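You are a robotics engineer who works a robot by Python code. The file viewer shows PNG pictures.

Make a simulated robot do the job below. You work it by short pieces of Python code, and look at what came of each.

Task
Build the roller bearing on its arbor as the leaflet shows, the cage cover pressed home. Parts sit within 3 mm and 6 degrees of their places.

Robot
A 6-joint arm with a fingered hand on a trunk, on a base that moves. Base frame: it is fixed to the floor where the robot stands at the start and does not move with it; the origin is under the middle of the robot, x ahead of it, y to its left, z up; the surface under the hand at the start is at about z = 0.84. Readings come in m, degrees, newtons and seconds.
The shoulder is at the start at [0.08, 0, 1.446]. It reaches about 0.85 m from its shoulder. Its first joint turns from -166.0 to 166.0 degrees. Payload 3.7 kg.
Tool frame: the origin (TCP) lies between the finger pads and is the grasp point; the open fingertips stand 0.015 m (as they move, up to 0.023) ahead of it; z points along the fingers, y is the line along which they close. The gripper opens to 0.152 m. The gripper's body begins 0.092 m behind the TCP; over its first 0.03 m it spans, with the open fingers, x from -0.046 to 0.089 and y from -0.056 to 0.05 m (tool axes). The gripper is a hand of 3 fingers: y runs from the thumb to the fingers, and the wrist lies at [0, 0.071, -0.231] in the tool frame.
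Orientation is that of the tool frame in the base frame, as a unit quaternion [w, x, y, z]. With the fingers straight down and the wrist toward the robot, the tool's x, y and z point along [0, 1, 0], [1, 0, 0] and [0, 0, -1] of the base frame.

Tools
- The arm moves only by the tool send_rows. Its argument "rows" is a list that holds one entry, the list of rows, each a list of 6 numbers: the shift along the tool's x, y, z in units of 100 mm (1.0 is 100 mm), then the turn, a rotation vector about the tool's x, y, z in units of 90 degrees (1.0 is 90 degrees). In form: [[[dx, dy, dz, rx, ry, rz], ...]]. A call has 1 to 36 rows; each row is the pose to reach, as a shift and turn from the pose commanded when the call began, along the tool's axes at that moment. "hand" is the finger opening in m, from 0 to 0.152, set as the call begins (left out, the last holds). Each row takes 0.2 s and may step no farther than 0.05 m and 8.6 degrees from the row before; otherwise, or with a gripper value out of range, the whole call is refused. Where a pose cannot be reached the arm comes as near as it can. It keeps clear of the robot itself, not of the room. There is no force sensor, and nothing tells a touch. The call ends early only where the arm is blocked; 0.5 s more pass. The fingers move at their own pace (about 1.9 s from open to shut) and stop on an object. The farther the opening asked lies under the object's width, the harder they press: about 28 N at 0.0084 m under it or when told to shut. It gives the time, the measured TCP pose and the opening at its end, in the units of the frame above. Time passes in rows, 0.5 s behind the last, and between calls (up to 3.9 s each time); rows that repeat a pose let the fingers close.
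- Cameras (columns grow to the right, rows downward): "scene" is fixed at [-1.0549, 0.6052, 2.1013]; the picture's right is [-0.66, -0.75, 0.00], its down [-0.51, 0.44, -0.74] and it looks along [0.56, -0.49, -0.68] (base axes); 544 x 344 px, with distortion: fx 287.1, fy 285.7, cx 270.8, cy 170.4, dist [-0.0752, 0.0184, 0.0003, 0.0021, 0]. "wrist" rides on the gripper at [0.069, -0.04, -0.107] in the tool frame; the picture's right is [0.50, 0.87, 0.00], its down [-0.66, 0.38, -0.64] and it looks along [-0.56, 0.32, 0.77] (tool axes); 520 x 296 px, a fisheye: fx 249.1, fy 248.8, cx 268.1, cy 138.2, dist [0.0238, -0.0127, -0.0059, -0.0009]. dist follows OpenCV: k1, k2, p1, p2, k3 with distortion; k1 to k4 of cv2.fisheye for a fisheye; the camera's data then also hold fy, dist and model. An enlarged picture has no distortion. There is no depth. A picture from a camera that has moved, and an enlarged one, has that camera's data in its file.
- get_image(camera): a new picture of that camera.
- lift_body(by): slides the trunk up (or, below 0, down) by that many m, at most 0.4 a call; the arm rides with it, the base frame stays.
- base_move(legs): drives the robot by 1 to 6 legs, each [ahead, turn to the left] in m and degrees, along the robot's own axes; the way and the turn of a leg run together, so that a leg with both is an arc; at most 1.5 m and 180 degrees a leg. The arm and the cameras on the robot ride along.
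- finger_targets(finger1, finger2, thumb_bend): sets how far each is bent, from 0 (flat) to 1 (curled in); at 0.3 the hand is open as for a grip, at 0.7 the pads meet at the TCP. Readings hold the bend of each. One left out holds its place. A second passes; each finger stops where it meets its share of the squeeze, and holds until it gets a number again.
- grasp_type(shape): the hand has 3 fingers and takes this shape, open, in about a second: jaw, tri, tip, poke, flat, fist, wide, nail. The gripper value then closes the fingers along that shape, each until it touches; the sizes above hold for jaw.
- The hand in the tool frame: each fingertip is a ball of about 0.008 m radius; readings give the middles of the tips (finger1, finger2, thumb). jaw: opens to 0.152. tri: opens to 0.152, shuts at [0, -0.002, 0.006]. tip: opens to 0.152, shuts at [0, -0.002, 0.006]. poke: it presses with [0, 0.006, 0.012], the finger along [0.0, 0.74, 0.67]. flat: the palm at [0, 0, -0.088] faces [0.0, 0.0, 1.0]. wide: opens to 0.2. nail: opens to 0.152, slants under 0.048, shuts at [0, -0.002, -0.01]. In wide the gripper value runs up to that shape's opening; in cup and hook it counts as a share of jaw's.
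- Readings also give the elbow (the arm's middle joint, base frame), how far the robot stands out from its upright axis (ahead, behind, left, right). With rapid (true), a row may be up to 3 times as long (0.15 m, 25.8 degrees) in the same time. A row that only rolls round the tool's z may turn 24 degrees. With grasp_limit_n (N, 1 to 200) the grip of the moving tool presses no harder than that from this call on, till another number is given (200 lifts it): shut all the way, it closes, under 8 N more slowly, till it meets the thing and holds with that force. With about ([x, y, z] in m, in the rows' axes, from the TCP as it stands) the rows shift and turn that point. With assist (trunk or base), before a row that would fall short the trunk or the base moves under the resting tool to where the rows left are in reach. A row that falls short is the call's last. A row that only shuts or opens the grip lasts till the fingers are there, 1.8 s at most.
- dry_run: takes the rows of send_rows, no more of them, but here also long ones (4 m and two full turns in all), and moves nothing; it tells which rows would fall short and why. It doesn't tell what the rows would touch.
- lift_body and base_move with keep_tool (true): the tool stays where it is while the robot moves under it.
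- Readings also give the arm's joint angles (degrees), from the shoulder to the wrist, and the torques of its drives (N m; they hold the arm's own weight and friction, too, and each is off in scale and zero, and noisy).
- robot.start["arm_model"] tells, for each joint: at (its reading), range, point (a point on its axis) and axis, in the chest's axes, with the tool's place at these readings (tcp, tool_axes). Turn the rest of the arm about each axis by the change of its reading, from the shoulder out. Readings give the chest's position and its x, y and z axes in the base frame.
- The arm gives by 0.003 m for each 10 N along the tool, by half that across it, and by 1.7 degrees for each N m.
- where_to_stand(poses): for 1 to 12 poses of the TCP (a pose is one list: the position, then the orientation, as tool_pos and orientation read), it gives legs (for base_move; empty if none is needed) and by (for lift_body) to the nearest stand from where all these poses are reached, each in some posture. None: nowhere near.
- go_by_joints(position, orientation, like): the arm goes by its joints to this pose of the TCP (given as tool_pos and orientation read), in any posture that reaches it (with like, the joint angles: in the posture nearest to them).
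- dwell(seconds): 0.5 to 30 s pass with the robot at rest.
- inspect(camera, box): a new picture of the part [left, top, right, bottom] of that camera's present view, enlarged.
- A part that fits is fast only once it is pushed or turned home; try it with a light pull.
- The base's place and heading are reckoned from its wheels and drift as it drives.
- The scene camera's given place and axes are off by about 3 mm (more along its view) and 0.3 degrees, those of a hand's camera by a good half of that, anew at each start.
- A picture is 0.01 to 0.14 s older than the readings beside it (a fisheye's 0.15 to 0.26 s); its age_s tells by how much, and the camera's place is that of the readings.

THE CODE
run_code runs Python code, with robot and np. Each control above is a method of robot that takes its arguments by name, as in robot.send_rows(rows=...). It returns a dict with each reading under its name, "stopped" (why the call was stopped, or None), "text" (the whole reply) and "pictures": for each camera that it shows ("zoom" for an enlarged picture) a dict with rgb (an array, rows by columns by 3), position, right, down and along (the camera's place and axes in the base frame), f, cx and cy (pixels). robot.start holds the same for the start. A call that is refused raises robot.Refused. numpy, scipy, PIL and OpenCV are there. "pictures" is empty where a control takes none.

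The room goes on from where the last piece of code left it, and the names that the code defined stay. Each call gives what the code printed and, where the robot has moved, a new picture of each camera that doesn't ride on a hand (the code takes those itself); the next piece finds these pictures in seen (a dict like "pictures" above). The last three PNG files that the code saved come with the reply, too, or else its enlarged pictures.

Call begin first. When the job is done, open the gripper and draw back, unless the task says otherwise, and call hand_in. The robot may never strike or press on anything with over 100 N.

Request:
begin()

```text
The code runs in /workdir/runs/start0.
time_s: 0.0
tool_pos: [0.5372, -0.0318, 0.9221]
orientation: [0.0, 0.707, 0.707, 0.0]
opening: 0.1518
shape: jaw
bend: [0.3, 0.3, 0.3]
fingertips: [[0.0734, 0.0423, 0.0053], [-0.0725, 0.0428, 0.0058], [0.0001, -0.0843, 0.0057]]
joint angles: [3.5, 50.2, 0.0, 25.1, -2.5, -115.2, -3.8]
joint torques: [-0.88, 14.82, -1.73, 3.26, 0.15, -1.37, -0.08]
elbow: [0.3632, -0.0192, 1.2553]
trunk travel left (down, up): [-0.806, 0.034]
robot x, y, heading: [0.0, 0.0001, 0.0]
stands out: [0.66, 0.268, 0.304, 0.304]
chest position: [-0.0004, -0.0008, 1.4445]
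chest axes: [[1.0, 0.0, 0.0], [0.0, 1.0, 0.0], [0.0, 0.0, 1.0]]
at 0 s; pictures: scene
```

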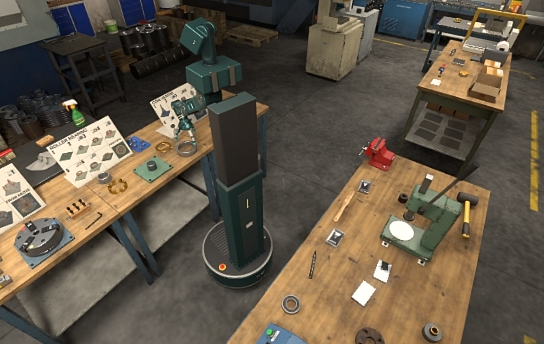

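```python
from PIL import Image
import cv2
print(robot.start.keys())
print(robot.start['arm_model'])
def save(p,name,scale=1):
    im=Image.fromarray(np.asarray(p['rgb']).astype(np.uint8))
    if scale!=1: im=im.resize((int(im.width*scale),int(im.height*scale)),Image.LANCZOS)
    im.save(name)
r=robot.inspect(camera='scene',box=[40,110,140,195]); save(r['pictures']['zoom'],'a.png'); print(r['text']); print({k:v for k,v in r['pictures']['zoom'].items() if k!='rgb'})
r=robot.inspect(camera='scene',box=[90,110,220,205]); save(r['pictures']['zoom'],'b.png')
r=robot.get_image(camera='wrist'); save(r['pictures']['wrist'],'c.png',2); print({k:v for k,v in r['pictures']['wrist'].items() if k!='rgb'})
```

```text
dict_keys(['stopped', 'text', 'time_s', 'tool_pos', 'orientation', 'opening', 'shape', 'bend', 'fingertips', 'joint angles', 'joint torques', 'elbow', 'trunk travel left (down, up)', 'robot x, y, heading', 'stands out', 'chest position', 'chest axes', 'pictures', 'arm_model'])
{'at': [3.53, 50.17, 0.0, 25.07, -2.51, -115.17, -3.78], 'range': [[-164.0, 164.0], [-66.0, 124.0], [0.0, 0.0], [2.0, 147.0], [-164.0, 164.0], [-115.0, 55.0], [-172.0, 172.0]], 'point': [[0.0799, 0.0, 0.0983], [0.0799, 0.0, 0.0001], [0.1584, -0.0048, -0.0655], [0.364, -0.0175, -0.1916], [0.4359, -0.022, -0.2469], [0.6076, -0.0326, -0.2922], [0.5626, -0.0326, -0.3458]], 'axis': [[0.0, 0.0, -1.0], [-0.0616, -0.9981, 0.0], [0.0, 0.0, 0.0], [-0.0616, -0.9981, 0.0], [0.9652, -0.0596, -0.2547], [-0.0504, -0.9978, 0.0423], [-0.6427, 0.0, -0.7661]], 'slides': [False, False, False, False, False, False, False], 'tcp': [0.5369, -0.0326, -0.5228], 'tool_axes': [[0.0, 1.0, 0.0], [1.0, 0.0, 0.0001], [0.0001, 0.0, -1.0]]}
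3.84 times; it has an f, cx and cy of its own
{'position': array([-1.0549,  0.6052,  2.1013]), 'right': array([-0.6582, -0.7529,  0.    ]), 'down': array([-0.5084,  0.4444, -0.7376]), 'along': array([ 0.5553, -0.4855, -0.6752]), 'f': 1103.4, 'cx': 996.3, 'cy': 245.8, 'age_s': 0.053}
{'position': array([0.4971, 0.0362, 1.0296]), 'right': array([ 8.660e-01,  5.001e-01, -6.000e-04]), 'down': array([ 0.3826, -0.6619,  0.6446]), 'along': array([ 0.322 , -0.5585, -0.7645]), 'f': 249.1, 'cx': 268.1, 'cy': 138.2, 'fy': 248.8, 'dist': array([ 0.0238, -0.0127, -0.0059, -0.0009]), 'model': 'fisheye', 'age_s': 0.211}
at 0 s; pictures: a.png, b.png, c.png
```

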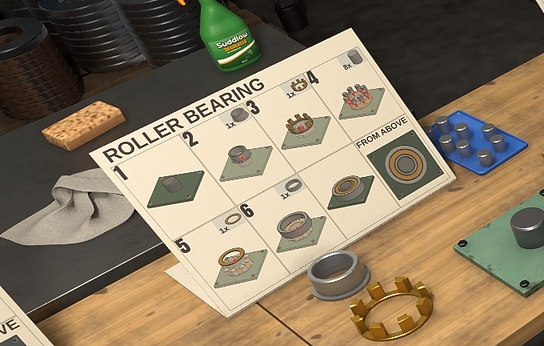

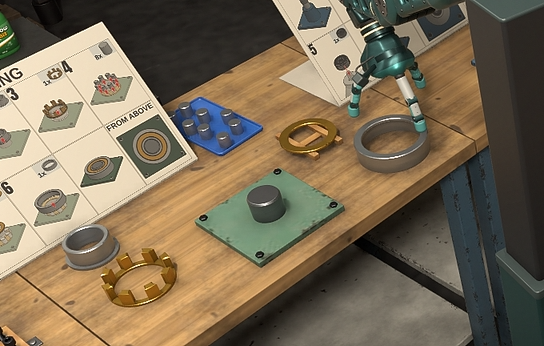

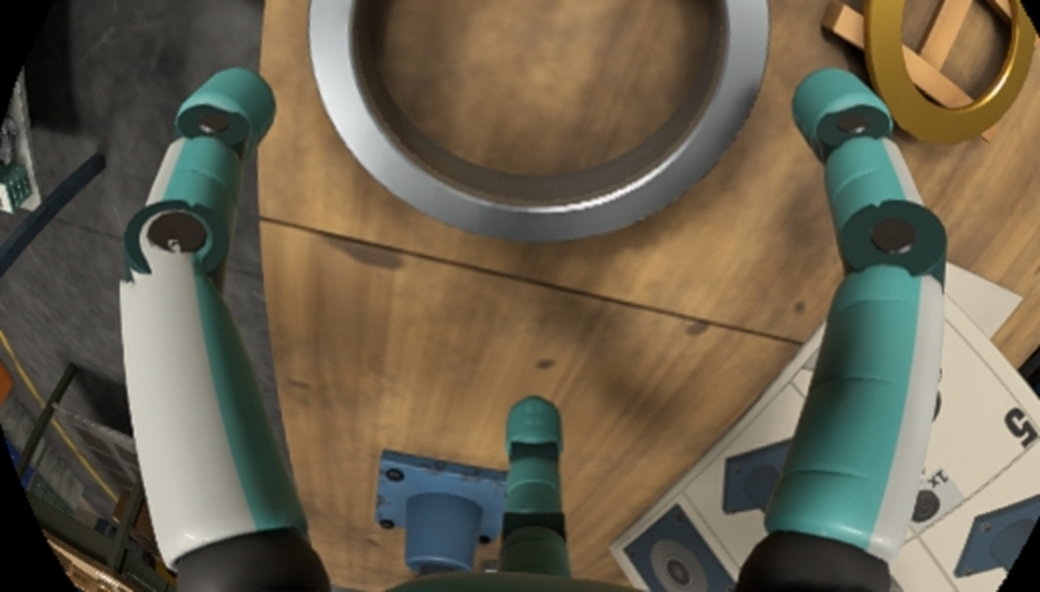

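```python
r=robot.inspect(camera='scene',box=[52,115,132,165]); save(r['pictures']['zoom'],'a.png',2); print(r['text'])
r=robot.inspect(camera='scene',box=[58,142,138,192]); save(r['pictures']['zoom'],'b.png',2)
r=robot.inspect(camera='scene',box=[120,125,205,180]); save(r['pictures']['zoom'],'c.png',2)
```

```text
6.17 times; it has an f, cx and cy of its own
at 0 s; pictures: a.png, b.png, c.png
```

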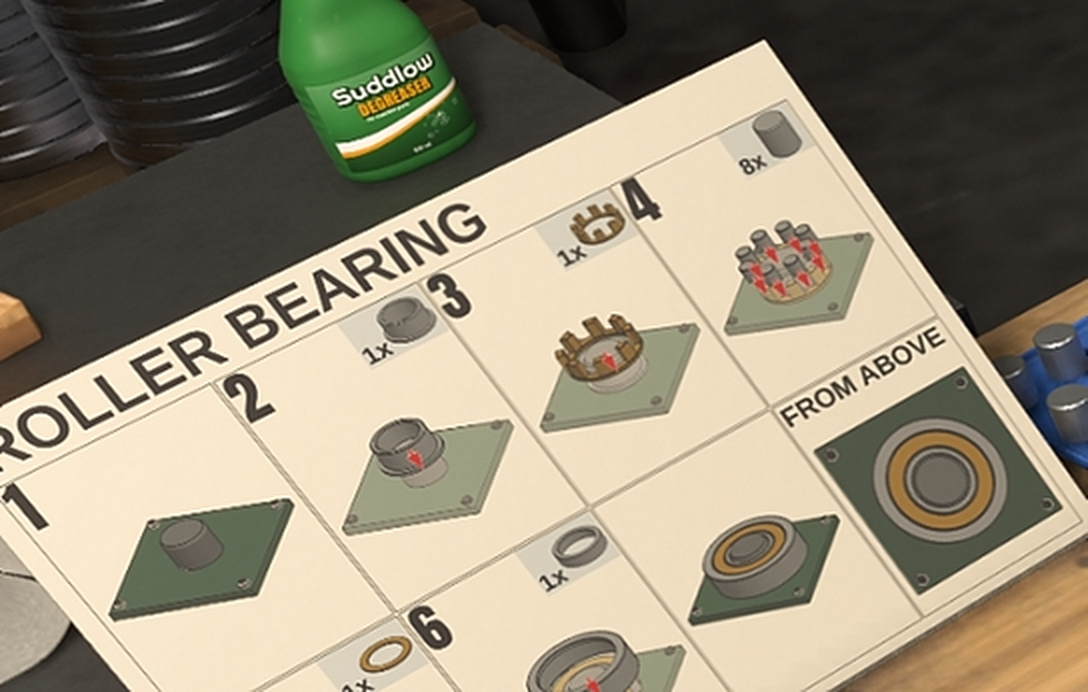

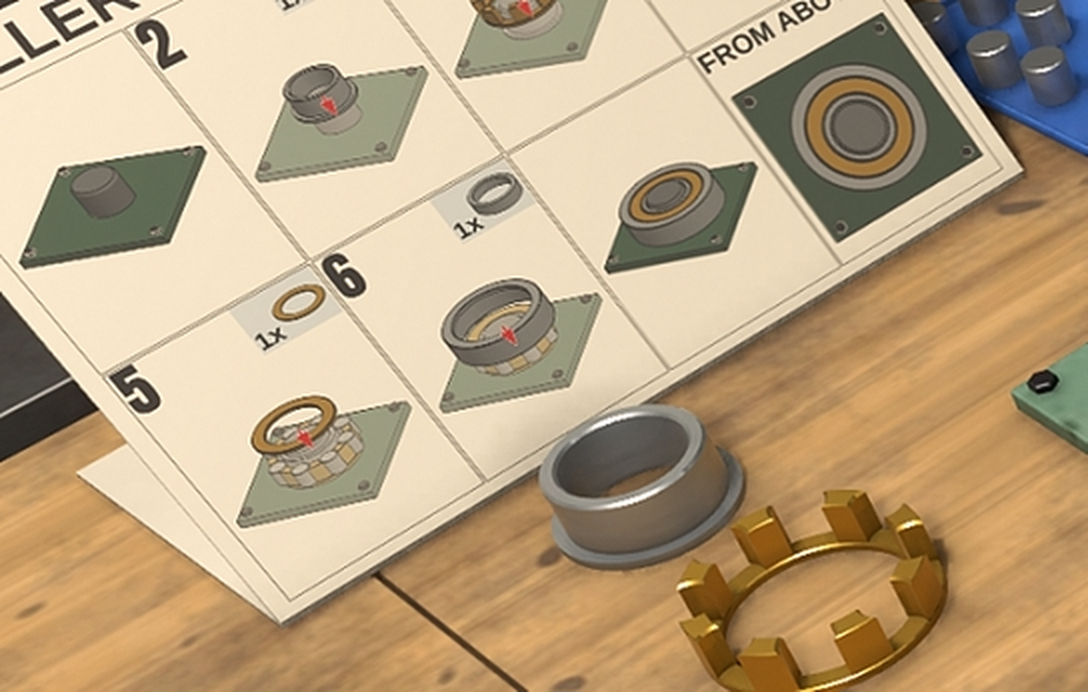

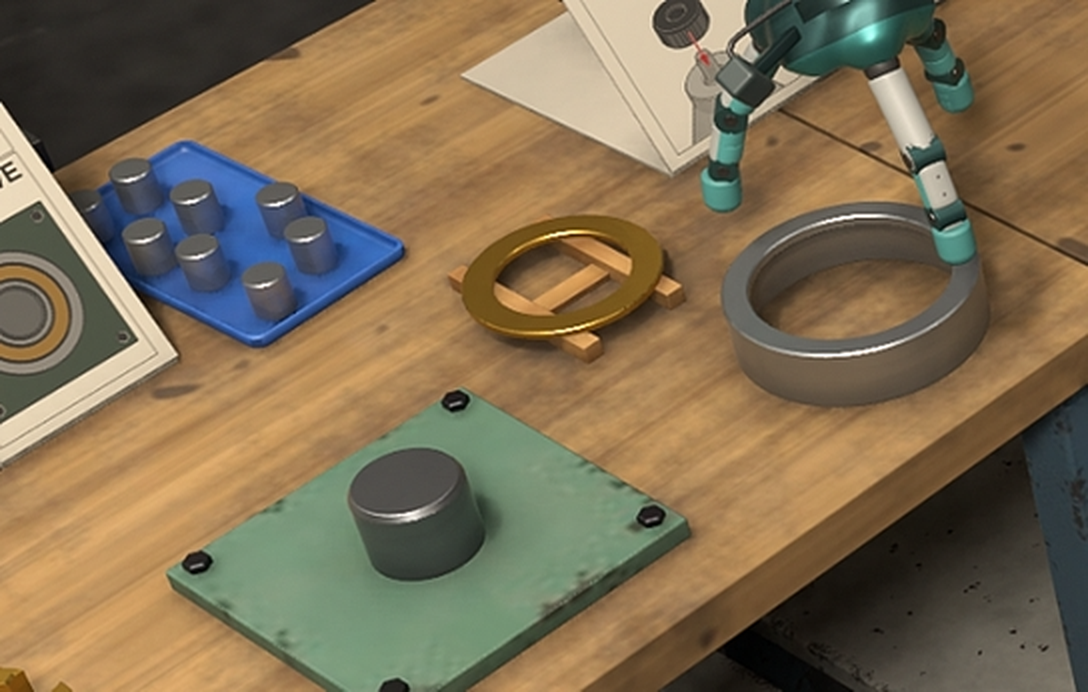

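```python
import numpy as np, time
from scipy.spatial.transform import Rotation as Rot
np.set_printoptions(precision=4,suppress=True,linewidth=150)
def camR(p): return np.array([p['right'],p['down'],p['along']],float).T
def ray(p,uv):
    uv=np.atleast_2d(np.array(uv,float))
    K=np.array([[p['f'],0,p['cx']],[0,p.get('fy',p['f']),p['cy']],[0,0,1]])
    if p.get('model')=='fisheye':
        x=(uv[:,0]-K[0,2])/K[0,0]; y=(uv[:,1]-K[1,2])/K[1,1]
        td=np.hypot(x,y); k=p['dist']; t=td.copy()
        for _ in range(12):
            t2=t*t
            f=t*(1+k[0]*t2+k[1]*t2**2+k[2]*t2**3+k[3]*t2**4)-td
            df=1+3*k[0]*t2+5*k[1]*t2**2+7*k[2]*t2**3+9*k[3]*t2**4
            t=t-f/df
        s=np.sin(t)/np.maximum(td,1e-12)
        d=np.c_[x*s,y*s,np.cos(t)]
    elif 'dist' in p and p['dist'] is not None:
        n=cv2.undistortPoints(uv.reshape(-1,1,2),K,np.array(p['dist'],float)).reshape(-1,2)
        d=np.c_[n,np.ones(len(n))]
    else:
        d=np.c_[(uv[:,0]-K[0,2])/K[0,0],(uv[:,1]-K[1,2])/K[1,1],np.ones(len(uv))]
    d=d@camR(p).T
    return d/np.linalg.norm(d,axis=1,keepdims=True)
def onz(p,uv,z):
    d=ray(p,uv); o=np.array(p['position'],float)
    return o+d*((z-o[2])/d[:,2])[:,None]
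def proj(p,X):
    X=np.atleast_2d(np.array(X,float)); c=(X-np.array(p['position']))@np.linalg.inv(camR(p)).T
    fx=p['f']; fy=p.get('fy',fx)
    if p.get('model')=='fisheye':
        r=np.hypot(c[:,0],c[:,1]); t=np.arctan2(r,c[:,2]); k=p['dist']; t2=t*t
        td=t*(1+k[0]*t2+k[1]*t2**2+k[2]*t2**3+k[3]*t2**4); s=td/np.maximum(r,1e-12)
        return np.c_[c[:,0]*s*fx+p['cx'],c[:,1]*s*fy+p['cy']]
    x=c[:,0]/c[:,2]; y=c[:,1]/c[:,2]
    if 'dist' in p and p['dist'] is not None:
        k1,k2,p1,p2,k3=p['dist']; r2=x*x+y*y; g=1+k1*r2+k2*r2**2+k3*r2**3
        x,y=x*g+2*p1*x*y+p2*(r2+2*x*x), y*g+p1*(r2+2*y*y)+2*p2*x*y
    return np.c_[x*fx+p['cx'],y*fy+p['cy']]
z3=r['pictures']['zoom']
print({k:v for k,v in z3.items() if k!='rgb'}, z3['rgb'].shape)
for n,uv,z in [('arbor top',(408,484),0.89),('arbor base',(422,540),0.852),('outer',(851,278),0.875),('cover',(563,275),0.855),('roller',(265,275),0.865),('roller2',(130,170),0.865),('edge',(700,630),0.84),('edge',(1080,350),0.84),('leaf',(176,355),0.84),('leaf2',(672,172),0.84),('leaf2',(462,75),0.84)]:
    print(n,onz(z3,np.array(uv)/2,z))
s0=robot.start['pictures']['scene']
print({k:v for k,v in s0.items() if k!='rgb'})
for n,uv,z in [('inner',(104,176),0.87),('cage',(117,187),0.85),('leafTL',(46,147),1.05),('leafTR',(109,116),1.05),('leafBL',(77,188),0.84),('leafBR',(133,154),0.84)]:
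    print(n,onz(s0,uv,z))
```

```text
{'position': array([-1.0549,  0.6052,  2.1013]), 'right': array([-0.6582, -0.7529,  0.    ]), 'down': array([-0.5084,  0.4444, -0.7376]), 'along': array([ 0.5553, -0.4855, -0.6752]), 'f': 1752.4, 'cx': 946.2, 'cy': 285.6, 'age_s': 0.053} (346, 544, 3)
arbor top [[0.5065 0.2775 0.89  ]]
arbor base [[0.5071 0.2809 0.852 ]]
outer [[0.531  0.0076 0.875 ]]
cover [[0.6694 0.1223 0.855 ]]
roller [[0.7685 0.2553 0.865 ]]
roller2 [[0.9216 0.275  0.865 ]]
edge [[0.3589 0.1982 0.84  ]]
edge [[ 0.4297 -0.075   0.84  ]]
leaf [[0.7658 0.3164 0.84  ]]
leaf2 [[0.7424 0.0207 0.84  ]]
leaf2 [[0.9249 0.0723 0.84  ]]
{'position': array([-1.0549,  0.6052,  2.1013]), 'right': array([-0.6582, -0.7529,  0.    ]), 'down': array([-0.5084,  0.4444, -0.7376]), 'along': array([ 0.5553, -0.4855, -0.6752]), 'f': 287.1, 'cx': 270.8, 'cy': 170.4, 'fy': 285.7, 'dist': array([-0.0752,  0.0184,  0.0003,  0.0021,  0.    ]), 'model': 'radial', 'age_s': 0.053}
inner [[0.6202 0.558  0.87  ]]
cage [[0.4881 0.5259 0.85  ]]
leafTL [[0.9052 0.7694 1.05  ]]
leafTR [[1.0002 0.3369 1.05  ]]
leafBL [[0.6642 0.7286 0.84  ]]
leafBR [[0.7565 0.3205 0.84  ]]
at 0 s; pictures: none, as the robot has not moved
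```

```python
from scipy.optimize import least_squares
AM=robot.start['arm_model']
A_at=np.array(AM['at']); A_pt=np.array(AM['point']); A_ax=np.array(AM['axis']); A_rng=np.array(AM['range'])
A_tcp=np.array(AM['tcp']); A_R=np.array(AM['tool_axes']).T
JI=[0,1,3,4,5,6]
def fk(q7,pts=False):
    R=np.eye(3); t=np.zeros(3); P=[]
    for i in JI:
        ax=A_ax[i]/np.linalg.norm(A_ax[i])
        P.append(R@A_pt[i]+t)
        Ri=Rot.from_rotvec(ax*np.radians(q7[i]-A_at[i])).as_matrix()
        ti=A_pt[i]-Ri@A_pt[i]
        t=R@ti+t; R=R@Ri
    if pts: return R@A_tcp+t,R@A_R,np.array(P)
    return R@A_tcp+t,R@A_R
def q2R(q): return Rot.from_quat([q[1],q[2],q[3],q[0]]).as_matrix()
def R2q(R):
    q=Rot.from_matrix(R).as_quat(); return [float(q[3]),float(q[0]),float(q[1]),float(q[2])]
def Rz(a): return Rot.from_euler('z',a,degrees=True).as_matrix()
R0=np.array([[0,1,0],[1,0,0],[0,0,-1.]]).T
def Rdown(yaw): return Rz(yaw)@R0   # yaw = heading of tool y in base frame
def ik(p,R,q0,):
    def f(x):
        q=np.zeros(7); q[JI]=x
        pp,RR=fk(q)
        return np.r_[(pp-p)*10,Rot.from_matrix(RR@R.T).as_rotvec()]
    lo=A_rng[JI,0]; hi=A_rng[JI,1]
    s=least_squares(f,np.clip(np.array(q0)[JI],lo+.01,hi-.01),bounds=(lo,hi),x_scale=57)
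    q=np.zeros(7); q[JI]=s.x
    return q,np.linalg.norm(s.fun)
for rad in [0.35,0.45,0.55,0.65,0.72]:
  for h in [-0.5,-0.35,-0.25]:
    out=[]
    q=A_at.copy()
    for yaw in range(0,360,30):
        best=None
        for q0 in [q,A_at,[0,60,0,60,0,-40,0],[0,60,0,60,0,-40,170],[0,60,0,60,0,-40,-170],[0,60,0,60,60,-60,90],[0,60,0,60,-60,-60,-90]]:
            qq,e=ik(np.array([rad+0.08,0,h]),Rdown(yaw),q0)
            if e<1e-3: best=qq;break
        out.append('X' if best is not None else '.')
        if best is not None:q=best
    print(rad,h,''.join(out))
r=robot.inspect(camera='scene',box=[60,90,340,300]); save(r['pictures']['zoom'],'a.png',2)
```

```text
0.35 -0.5 ...XXX.XXX..
0.35 -0.35 .....X.X....
0.35 -0.25 ............
0.45 -0.5 ...XXX.XXX..
0.45 -0.35 ....XX.XX...
0.45 -0.25 ............
0.55 -0.5 ....XX.XX...
0.55 -0.35 ...XXX.XXX..
0.55 -0.25 ....XX.XX...
0.65 -0.5 ............
0.65 -0.35 .....X.X....
0.65 -0.25 .....X.X....
0.72 -0.5 ............
0.72 -0.35 ............
0.72 -0.25 ............
at 0 s; pictures: a.png
```

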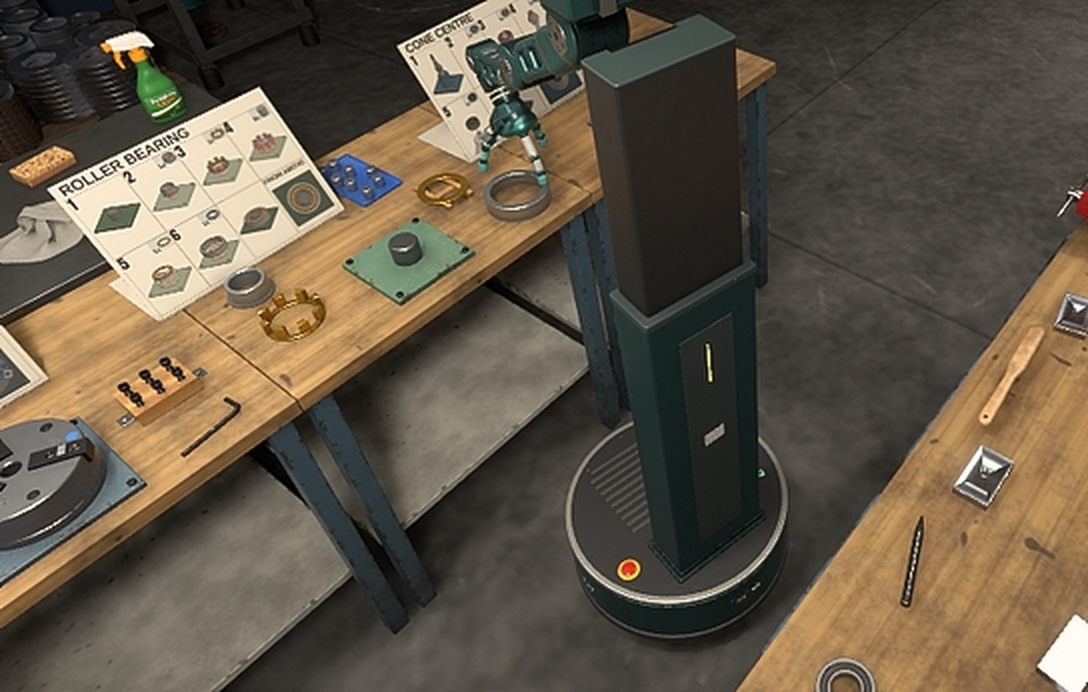

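```python
for rad,h in [(0.35,-0.5),(0.35,-0.42),(0.45,-0.42),(0.55,-0.42),(0.62,-0.35),(0.66,-0.3)]:
    print(rad,h)
    for yaw in [0,30,60,75,90,105,120,135,150,165,172,180]:
        sols=[]
        for q0 in [A_at,[0,60,0,60,0,-40,170],[0,60,0,60,0,-40,-170],[0,60,0,60,60,-60,90],[0,60,0,60,-60,-60,-90],[0,60,0,60,150,40,0],[0,60,0,60,-150,40,0]]:
            qq,e=ik(np.array([rad+0.08,0,h]),Rdown(yaw),q0)
            if e<1e-3 and not any(np.abs(qq-s).max()<2 for s in sols): sols.append(qq)
        print('   ',yaw,[np.round(s).astype(int).tolist() for s in sols])
```

```text
0.35 -0.5
    0 []
    30 []
    60 []
    75 []
    90 [[-11, 11, 0, 99, -43, -113, -95]]
    105 [[-12, 8, 0, 104, -41, -104, -107]]
    120 [[-11, 5, 0, 107, -38, -96, -119]]
    135 [[-9, 2, 0, 111, -32, -87, -131]]
    150 [[-7, 0, 0, 113, -23, -80, -146]]
    165 [[-4, -1, 0, 115, -12, -75, -162]]
    172 [[-2, -1, 0, 115, -7, -74, -170]]
    180 []
0.35 -0.42
    0 []
    30 []
    60 []
    75 []
    90 []
    105 []
    120 [[-11, 11, 0, 119, -40, -109, -130]]
    135 [[-9, 8, 0, 123, -32, -102, -141]]
    150 [[-7, 6, 0, 125, -23, -97, -153]]
    165 [[-4, 5, 0, 127, -12, -93, -166]]
    172 []
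    180 []
0.45 -0.42
    0 []
    30 []
    60 []
    75 []
    90 []
    105 [[-9, 28, 0, 91, -42, -108, -114]]
    120 [[-8, 25, 0, 96, -38, -101, -126]]
    135 [[-7, 23, 0, 100, -31, -95, -138]]
    150 [[-5, 21, 0, 103, -22, -90, -151]]
    165 [[-3, 20, 0, 105, -11, -86, -165]]
    172 []
    180 []
0.55 -0.42
    0 []
    30 []
    60 []
    75 [[-7, 60, 0, 27, -37, -101, -71]]
    90 [[-7, 52, 0, 44, -40, -99, -88]]
    105 [[-7, 47, 0, 55, -40, -94, -103]]
    120 [[-7, 43, 0, 63, -36, -88, -118]]
    135 [[-6, 39, 0, 70, -30, -82, -132]]
    150 [[-4, 37, 0, 74, -22, -77, -148]]
    165 [[-2, 36, 0, 77, -11, -74, -164]]
    172 [[-1, 35, 0, 78, -6, -73, -171]]
    180 []
0.62 -0.35
    0 []
    30 []
    60 []
    75 []
    90 []
    105 []
    120 [[-6, 65, 0, 31, -37, -80, -113]]
    135 [[-5, 59, 0, 45, -30, -77, -130]]
    150 [[-4, 55, 0, 53, -22, -74, -147]]
    165 [[-2, 53, 0, 57, -11, -72, -163]]
    172 [[-1, 53, 0, 58, -6, -71, -171]]
    180 []
0.66 -0.3
    0 []
    30 []
    60 []
    75 []
    90 []
    105 []
    120 []
    135 []
    150 [[-3, 72, 0, 25, -23, -65, -143]]
    165 [[-2, 68, 0, 36, -12, -65, -162]]
    172 [[-1, 67, 0, 37, -6, -65, -170]]
    180 []
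at 0 s; pictures: none, as the robot has not moved
```

```python
S={'r':robot.start}
def upd(r):
    if 'tool_pos' in r: S['r']=r
    return r
def cur():
    r=S['r']; return np.array(r['tool_pos'],float),q2R(r['orientation'])
def chest():
    r=S['r']; return np.array(r['chest position'],float),np.array(r['chest axes'],float).T
def ikw(p,R,q0=None):
    c,Rc=chest()
    if q0 is None: q0=S['r']['joint angles']
    return ik(Rc.T@(np.array(p)-c),Rc.T@R,q0)
def fkw(q):
    c,Rc=chest(); p,R,P=fk(q,True); return c+Rc@p,Rc@R,c+P@Rc.T
def st():
    r=S['r']; p,R=cur()
    yaw=np.degrees(np.arctan2(R[1,1],R[0,1]))
    print('t',r['time_s'],'p',p,'yaw %.1f'%yaw,'z-axis',R[:,2],'open',r['opening'],'q',r['joint angles'],'stopped',r['stopped'])
TIPS=np.array([[0.073,0.042,0.006],[-0.073,0.042,0.006],[0,-0.084,0.006]])
pt=np.array([0.46,0.0,1.06]); Rt=Rdown(155)
qt,e=ikw(pt,Rt,[0,20,0,100,-22,-90,-151]); print(qt,e)
qa=np.array(S['r']['joint angles'])
for s in np.linspace(0,1,11):
    p,R,P=fkw(qa+(qt-qa)*s)
    print(round(s,1),p,(p+TIPS@R.T)[:,2].min().round(3),(p+TIPS@R.T)[:,0].max().round(3))
```

```text
[  -5.5451   13.7663    0.      123.7476  -19.4414 -101.0216 -159.5401] 9.624064717123999e-15
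0.0 [ 0.5368 -0.0331  0.9221] 0.916 0.579
0.1 [ 0.5615 -0.009   0.9252] 0.908 0.621
0.2 [0.5758 0.014  0.9348] 0.906 0.649
0.3 [0.5796 0.0341 0.9482] 0.91 0.661
0.4 [0.574  0.0493 0.9632] 0.919 0.658
0.5 [0.561  0.0582 0.9782] 0.932 0.64
0.6 [0.5428 0.0599 0.9928] 0.949 0.61
0.7 [0.5219 0.0543 1.0069] 0.969 0.573
0.8 [0.5004 0.0418 1.0218] 0.994 0.552
0.9 [0.4797 0.0232 1.0389] 1.022 0.546
1.0 [0.46 0.   1.06] 1.054 0.536
at 0 s; pictures: none, as the robot has not moved
```

```python
r=upd(robot.lift_body(by=0.03)); st()
pt=np.array([0.46,0.0,1.09])
r=upd(robot.go_by_joints(position=pt.tolist(),orientation=R2q(Rt),like=qt.tolist())); print(r['text']); st()
r=robot.get_image(camera='wrist'); save(r['pictures']['wrist'],'c.png',2)
```

```text
t 1.1 p [ 0.5367 -0.0314  0.9516] yaw 0.0 z-axis [-0.0028  0.     -1.    ] open 0.1518 q [3.5, 50.0, 0.0, 25.5, -2.5, -115.5, -3.7] stopped None
time_s: 4.7
tool_pos: [0.4614, -0.0001, 1.0897]
orientation: [0.0, -0.537, 0.843, -0.001]
opening: 0.1518
shape: jaw
bend: [0.3, 0.3, 0.3]
fingertips: [[0.0734, 0.0423, 0.0053], [-0.0725, 0.0428, 0.0058], [0.0001, -0.0843, 0.0057]]
joint angles: [-5.4, 13.7, 0.0, 123.7, -19.4, -100.9, -159.6]
joint torques: [-1.16, 8.12, -1.76, 4.16, -0.04, 0.33, -0.05]
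elbow: [0.1933, 0.0118, 1.1501]
trunk travel left (down, up): [-0.836, 0.004]
robot x, y, heading: [0.0, 0.0001, 0.0]
stands out: [0.549, 0.268, 0.304, 0.304]
chest position: [0.0014, 0.0002, 1.4746]
chest axes: [[1.0, 0.0, -0.0002], [0.0, 1.0, 0.0], [0.0002, 0.0, 1.0]]
t 4.7 p [ 0.4614 -0.0001  1.0897] yaw 155.0 z-axis [ 0.0011 -0.0017 -1.    ] open 0.1518 q [-5.4, 13.7, 0.0, 123.7, -19.4, -100.9, -159.6] stopped None
at 5 s; pictures: scene, c.png
```

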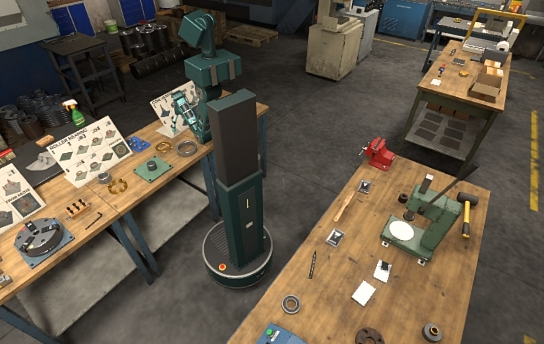

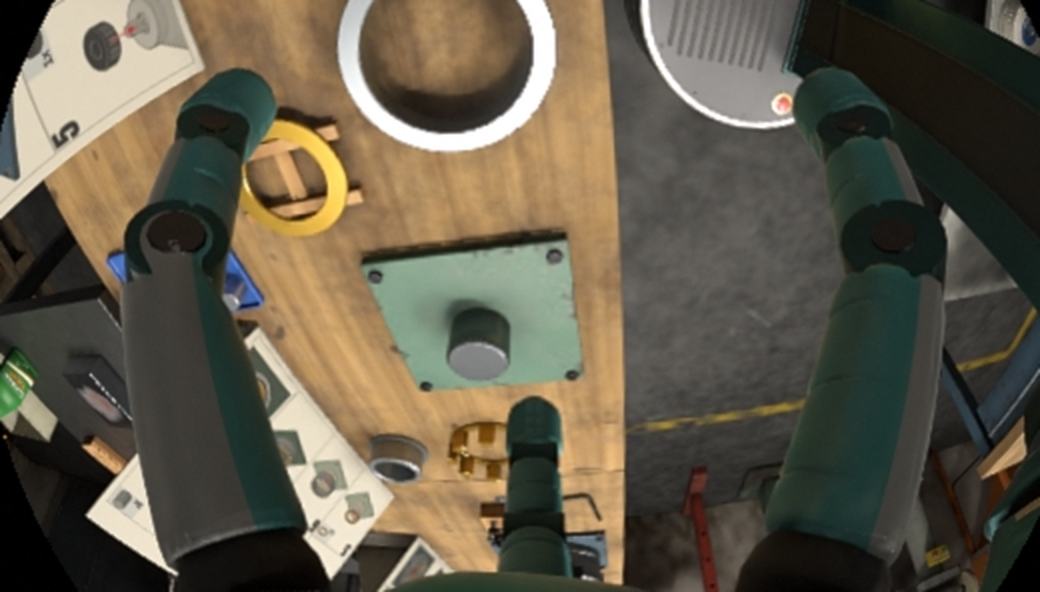

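```python
w1=r['pictures']['wrist']
for n,uv,z in [('edge',(607,40),0.84),('edge',(620,280),0.84),('edge',(624,480),0.84),('arbor',(478,360),0.89),('outer',(446,45),0.875),('cover',(293,178),0.855),('pl',(362,260),0.852),('pl',(566,235),0.852),('pl',(583,380),0.852),('pl',(419,391),0.852),('tray',(262,305),0.845),('tray',(108,255),0.845)]:
    print(n,onz(w1,np.array(uv)/2,z))
zz=robot.inspect(camera='scene',box=[60,90,340,300])['pictures']['zoom']
print(zz['rgb'].shape)
for n,uv,z in [('leg',(428,603),0),('leg',(397,632),0),('leg',(608,428),0),('shelf',(440,497),0.2),('shelf',(585,372),0.2),('shelf',(440,497),0.15),('shelf',(585,372),0.15),('shelf',(440,497),0.25),('edge',(300,410),0.84),('edge',(595,195),0.84),('back bench',(725,690),0.84),('back bench',(1040,290),0.84),('base',(680,510),0.2),('base',(680,510),0.25),('base',(680,510),0.15)]:
    X=onz(zz,np.array(uv)/2,z)[0]; print(n,X, 'n=%.3f t=%.3f'%(X[0]*.968+X[1]*.251,-X[0]*.251+X[1]*.968))
r=robot.inspect(camera='scene',box=[130,180,280,295]); save(r['pictures']['zoom'],'a.png',2)
```

```text
edge [[ 0.4099 -0.0033  0.84  ]]
edge [[0.361  0.2171 0.84  ]]
edge [[0.2662 0.6262 0.84  ]]
arbor [[0.4908 0.286  0.89  ]]
outer [[0.5183 0.001  0.875 ]]
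cover [[0.6529 0.1175 0.855 ]]
pl [[0.6022 0.2034 0.852 ]]
pl [[0.4205 0.1615 0.852 ]]
pl [[0.3764 0.356  0.852 ]]
pl [[0.5632 0.3958 0.852 ]]
tray [[0.7327 0.2807 0.845 ]]
tray [[0.9438 0.2254 0.845 ]]
(346, 544, 3)
leg [0.314  0.5646 0.    ] n=0.446 t=0.468
leg [0.2942 0.6526 0.    ] n=0.449 t=0.558
leg [ 0.4724 -0.0613  0.    ] n=0.442 t=-0.178
shelf [0.4214 0.4271 0.2   ] n=0.515 t=0.308
shelf [ 0.5319 -0.0554  0.2   ] n=0.501 t=-0.187
shelf [0.4602 0.4224 0.15  ] n=0.552 t=0.293
shelf [ 0.5736 -0.0728  0.15  ] n=0.537 t=-0.214
shelf [0.3826 0.4318 0.25  ] n=0.479 t=0.322
edge [0.2547 0.5947 0.84  ] n=0.396 t=0.512
edge [ 0.4368 -0.1333  0.84  ] n=0.389 t=-0.239
back bench [-0.6201  0.3283  0.84  ] n=-0.518 t=0.473
back bench [-0.4221 -0.6433  0.84  ] n=-0.570 t=-0.517
base [0.0048 0.0056 0.2   ] n=0.006 t=0.004
base [-0.0231  0.0213  0.25  ] n=-0.017 t=0.026
base [ 0.0326 -0.0102  0.15  ] n=0.029 t=-0.018
at 5 s; pictures: a.png
```

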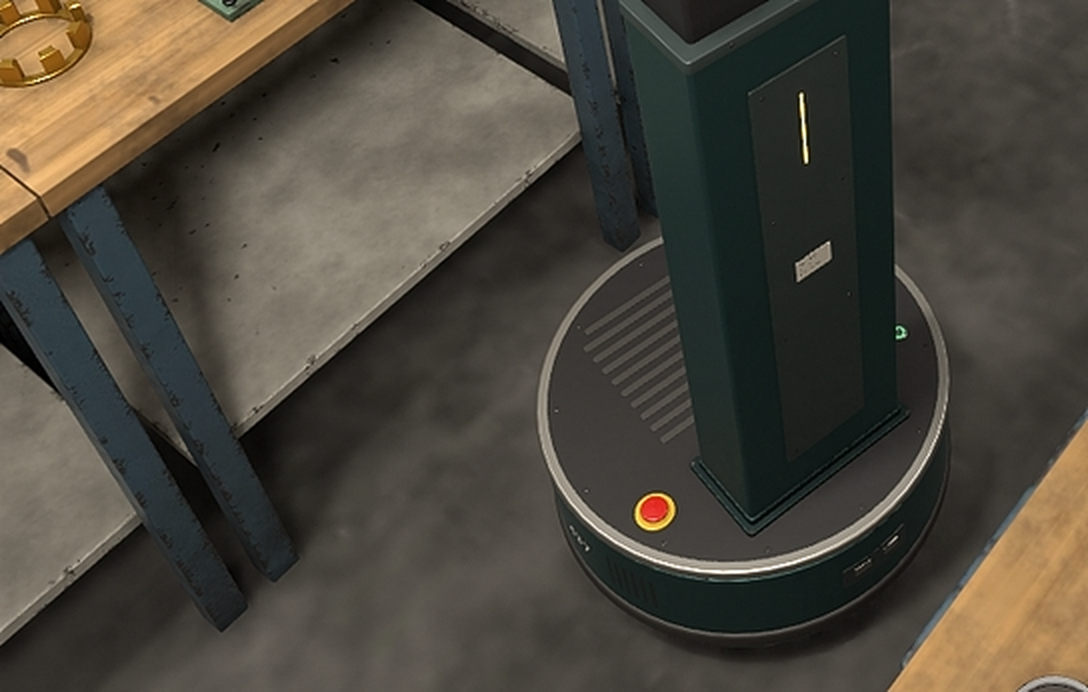

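```python
NV=np.array([.968,.251,0]); TV=np.array([-.251,.968,0])
goal=0.15*NV+0.09*TV
a=np.degrees(np.arctan2(goal[1],goal[0])); d=np.linalg.norm(goal); print(goal,a,d)
r=upd(robot.base_move(legs=[[0,float(a)],[float(d),0],[0,float(14.5-a)]])); print(r['text'])
r=robot.get_image(camera='wrist'); w2=r['pictures']['wrist']; save(w2,'c.png',2)
```

```text
[0.1226 0.1248 0.    ] 45.50026574015419 0.17493074343865345
time_s: 10.0
tool_pos: [0.5682, 0.2511, 1.089]
orientation: [0.0, -0.641, 0.767, 0.0]
opening: 0.1518
shape: jaw
bend: [0.3, 0.3, 0.3]
fingertips: [[0.0734, 0.0423, 0.0053], [-0.0725, 0.0428, 0.0058], [0.0001, -0.0843, 0.0057]]
joint angles: [-5.4, 13.5, 0.0, 123.8, -19.4, -100.9, -159.5]
joint torques: [-0.92, 8.29, -1.68, 3.99, -0.18, 0.28, -0.08]
elbow: [0.3081, 0.1936, 1.1491]
trunk travel left (down, up): [-0.835, 0.005]
robot x, y, heading: [0.1237, 0.1317, 14.7]
stands out: [0.549, 0.268, 0.304, 0.304]
chest position: [0.1243, 0.1335, 1.4753]
chest axes: [[0.9665, 0.2568, -0.0003], [-0.2568, 0.9665, -0.0005], [0.0001, 0.0006, 1.0]]
at 10 s; pictures: scene, c.png
```

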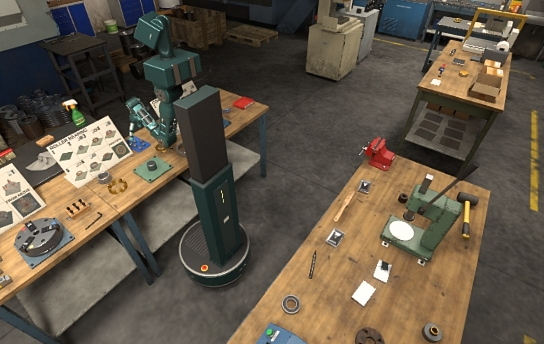

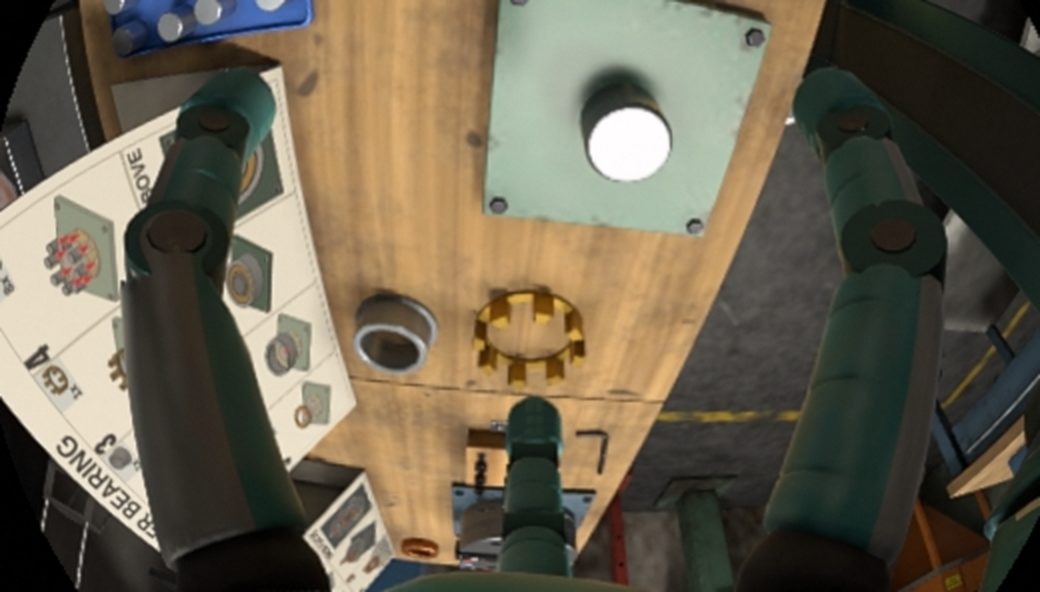

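```python
from scipy.spatial.transform import Slerp
C={}
def sync():
    C['p'],C['R']=cur()
sync()
def shoulder():
    c,Rc=chest(); return c+Rc@np.array([0.08,0,0])
def radial(p):
    d=np.array(p)[:2]-shoulder()[:2]; return np.degrees(np.arctan2(d[1],d[0])),np.linalg.norm(d)
def path(wps,step=0.03,astep=6.0):
    out=[]; p0,Ra=C['p'],C['R']
    for p,R in wps:
        p=np.array(p,float); R=Ra if R is None else R
        rv=Rot.from_matrix(Ra.T@R).as_rotvec()
        n=max(1,int(np.ceil(np.linalg.norm(p-p0)/step-1e-6)),int(np.ceil(np.degrees(np.linalg.norm(rv))/astep-1e-6)))
        for i in range(1,n+1):
            out.append((p0+(p-p0)*i/n,Ra@Rot.from_rotvec(rv*i/n).as_matrix()))
        p0,Ra=p,R
    return out
def torows(ps):
    p0,Ra=C['p'],C['R']
    return [np.r_[Ra.T@(p-p0)*10,np.degrees(Rot.from_matrix(Ra.T@R).as_rotvec())/90].tolist() for p,R in ps]
def checkpath(ps):
    q=np.array(S['r']['joint angles'],float)
    for k,(p,R) in enumerate(ps):
        if k%2 and k!=len(ps)-1: continue
        q,e=ikw(p,R,q)
        if e>2e-3: return False,(k,p,np.round(q),e)
    return True,np.round(q)
def run(ps,check=True,**kw):
    if check:
        ok,info=checkpath(ps)
        if not ok: raise RuntimeError('unreachable %s'%(info,))
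    r=None
    while ps:
        ch,ps=ps[:36],ps[36:]
        r=upd(robot.send_rows(rows=[torows(ch)],**kw))
        C['p'],C['R']=ch[-1]
        if r['stopped']:
            print('STOPPED',r['text']); sync(); raise RuntimeError('stopped')
    return r
def goto(p,R=None,step=0.03,astep=6.0,hold=0,**kw):
    ps=path([(p,R)],step,astep); ps+= [ps[-1]]*hold
    return run(ps,**kw)
def via(wps,step=0.03,astep=6.0,hold=0,**kw):
    ps=path(wps,step,astep); ps+= [ps[-1]]*hold
    return run(ps,**kw)
def grip(w,n=1,**kw):
    return run([(C['p'],C['R'])]*n,check=False,hand=w,**kw)
def lift(by,keep=False):
    r=upd(robot.lift_body(by=float(by),keep_tool=True) if keep else robot.lift_body(by=float(by)))
    if r['stopped']: print(r['text'])
    sync(); return r
def wimg():
    p=robot.get_image(camera='wrist')['pictures']['wrist']; p['tp'],p['tR']=cur(); return p
def camnow(cam='wrist'):
    return wimg() if cam=='wrist' else s0
def zoom(X,half,cam='wrist',base=None):
    # enlarged picture about a 3D point; half = half width in px of the plain picture
    b=base if base is not None else camnow(cam)
    u,v=proj(b,X)[0]; H,W=b['rgb'].shape[:2]; hh=half*H/W
    box=[u-half,v-hh,u+half,v+hh]
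    box=[int(round(max(0,box[0]))),int(round(max(0,box[1]))),int(round(min(W,box[2]))),int(round(min(H,box[3])))]
    p=robot.inspect(camera=cam,box=box)['pictures']['zoom']; p['tp'],p['tR']=cur(); p['cam']=cam; return p
b=wimg()
za=zoom([0.492,0.28,0.88],75,base=b); save(za,'a.png',2); print({k:v for k,v in za.items() if k!='rgb'},za['rgb'].shape)
zb=zoom([0.475,0.525,0.86],45,base=b); save(zb,'b.png',2)
zc=zoom([0.61,0.56,0.86],45,base=b); save(zc,'c.png',2)
```

```text
{'position': array([0.5945, 0.1759, 1.1959]), 'right': array([-0.9406, -0.3393,  0.0006]), 'down': array([-0.2591,  0.7195,  0.6442]), 'along': array([-0.2192,  0.6059, -0.7647]), 'f': 748.3, 'cx': 97.6, 'cy': 515.3, 'age_s': 0.197, 'tp': array([0.5682, 0.2511, 1.089 ]), 'tR': array([[-0.1776, -0.9841,  0.    ],
       [-0.9841,  0.1776,  0.    ],
       [-0.    ,  0.    , -1.    ]]), 'cam': 'wrist'} (520, 520, 3)
at 10 s; pictures: a.png, b.png, c.png
```

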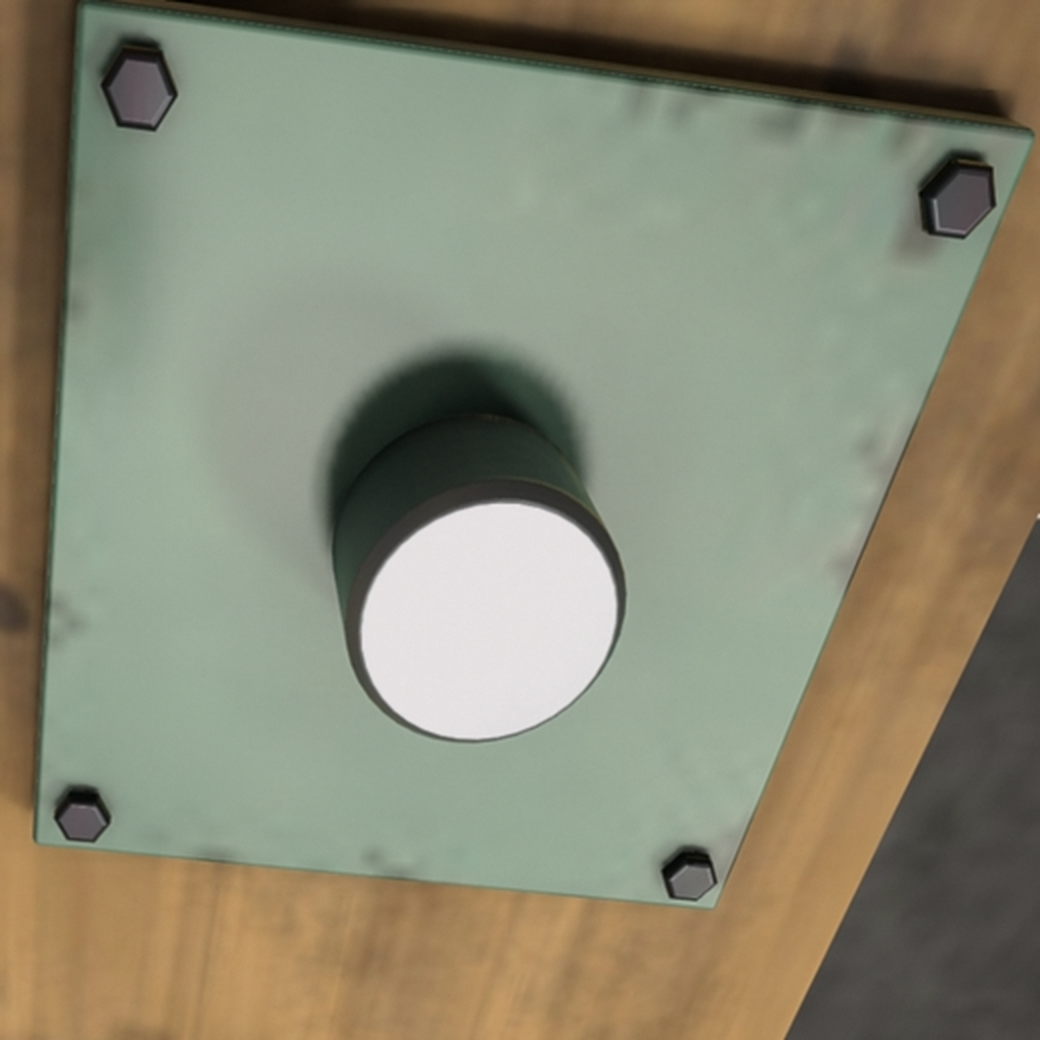

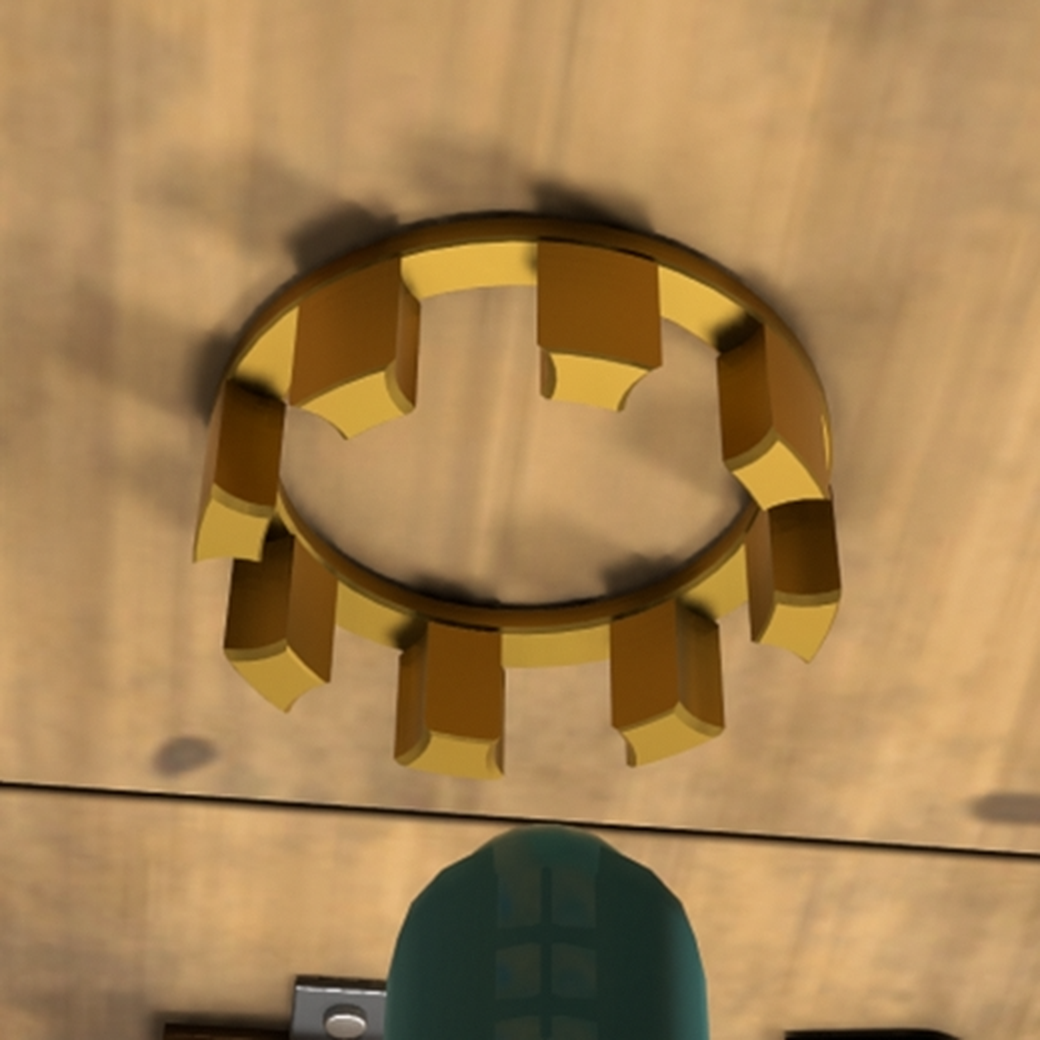

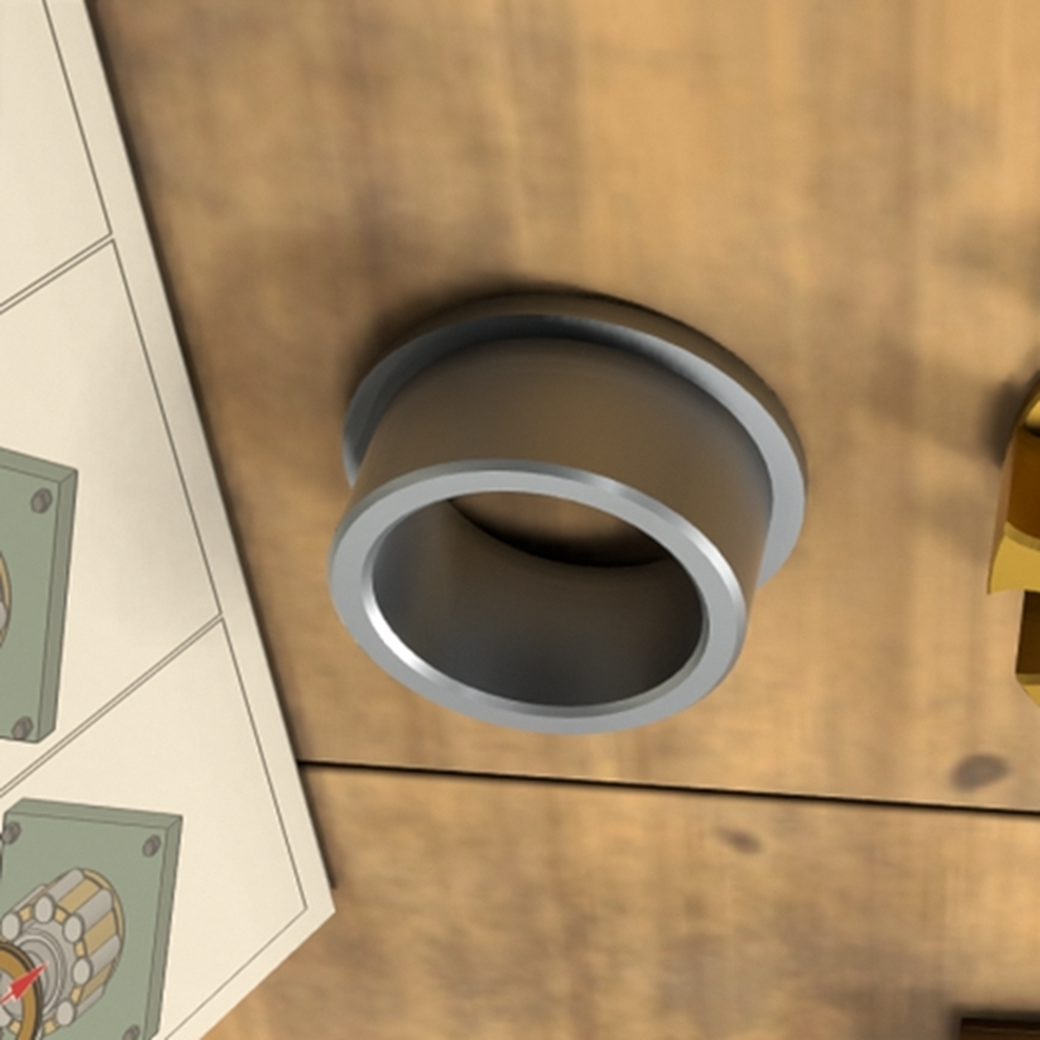

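```python
def reach(p,zs,dz=0):
    a,d=radial(p); print('radial %.1f dist %.3f'%(a,d))
    for z in zs:
        s=''
        ok=[]
        for rel in range(60,181,5):
            qq,e=ikw([p[0],p[1],z-dz],Rdown(a+rel),[-(a-14.7),20,0,100,-25,-90,-rel])
            if e<1e-3: ok.append(rel)
        print('  z',z,(min(ok),max(ok)) if ok else None, 'abs',(round(a+min(ok)),round(a+max(ok))) if ok else None)
for n,p in [('arbor',(0.492,0.28)),('inner',(0.608,0.56)),('cage',(0.475,0.527)),('cover',(0.655,0.12)),('outer',(0.518,0.005))]:
    print(n); reach(p,[0.86,0.9,0.95,1.0,1.05])
```

```text
arbor
radial 23.4 dist 0.317
  z 0.86 (60, 175) abs (83, 198)
  z 0.9 (70, 170) abs (93, 193)
  z 0.95 (85, 170) abs (108, 193)
  z 1.0 (100, 170) abs (123, 193)
  z 1.05 (115, 170) abs (138, 193)
inner
radial 45.0 dist 0.574
  z 0.86 None abs None
  z 0.9 None abs None
  z 0.95 (135, 175) abs (180, 220)
  z 1.0 (110, 170) abs (155, 215)
  z 1.05 (95, 170) abs (140, 215)
cage
radial 53.8 dist 0.462
  z 0.86 (90, 175) abs (144, 229)
  z 0.9 (65, 170) abs (119, 224)
  z 0.95 (60, 170) abs (114, 224)
  z 1.0 (75, 170) abs (129, 224)
  z 1.05 (90, 170) abs (144, 224)
cover
radial -4.3 dist 0.455
  z 0.86 (85, 175) abs (81, 171)
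  z 0.9 (60, 170) abs (56, 166)
  z 0.95 (60, 170) abs (56, 166)
  z 1.0 (75, 170) abs (71, 166)
  z 1.05 (90, 170) abs (86, 166)
outer
radial -25.2 dist 0.350
  z 0.86 (60, 175) abs (35, 150)
  z 0.9 (65, 170) abs (40, 145)
  z 0.95 (80, 170) abs (55, 145)
  z 1.0 (95, 170) abs (70, 145)
  z 1.05 (110, 170) abs (85, 145)
at 10 s; pictures: none, as the robot has not moved
```

```python
ARB=np.array([0.492,0.28,0.89])
cal=[]
def plate_view(name=None):
    b=wimg(); z=zoom(ARB,80,base=b); z2=zoom(ARB,50,base=b); cal.append((b,z,z2)); 
    if name: save(z,name,2)
    return b
plate_view()
ims=[]
for p,yaw in [((0.51,0.25,1.04),188),((0.51,0.25,1.04),145),((0.50,0.27,0.98),125),((0.50,0.27,0.98),188),((0.53,0.18,1.0),150)]:
    goto(p,Rdown(yaw),hold=2); st()
    b=plate_view(); ims.append(np.hstack([cv2.resize(b['rgb'],(913,520)),cv2.resize(cal[-1][1]['rgb'],(520,520))]))
Image.fromarray(np.vstack(ims[:3])).save('a.png'); Image.fromarray(np.vstack(ims[3:])).save('b.png')
```

```text
t 11.5 p [0.5094 0.2487 1.0398] yaw -172.3 z-axis [ 0.0002 -0.0028 -1.    ] open 0.1518 q [-5.3, -1.2, 0.0, 130.4, -8.1, -89.8, -170.5] stopped None
t 13.6 p [0.5096 0.2496 1.0409] yaw 144.8 z-axis [-0.0009 -0.0027 -1.    ] open 0.1518 q [-13.9, 3.9, 0.0, 124.3, -36.8, -104.6, -133.3] stopped None
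t 14.9 p [0.4985 0.2717 0.9828] yaw 125.0 z-axis [-0.0007 -0.0044 -1.    ] open 0.1518 q [-19.5, 4.1, 0.0, 110.2, -42.8, -108.1, -106.8] stopped None
t 17.6 p [0.5002 0.269  0.979 ] yaw -172.0 z-axis [ 0.003  -0.0026 -1.    ] open 0.1518 q [-10.0, -6.0, 0.0, 120.8, -11.1, -76.1, -164.3] stopped None
t 19.5 p [0.5282 0.1782 1.001 ] yaw 149.7 z-axis [ 0.0017  0.001  -1.    ] open 0.1518 q [2.2, -1.2, 0.0, 120.6, -25.9, -87.9, -143.5] stopped None
at 20 s; pictures: scene, a.png, b.png
```

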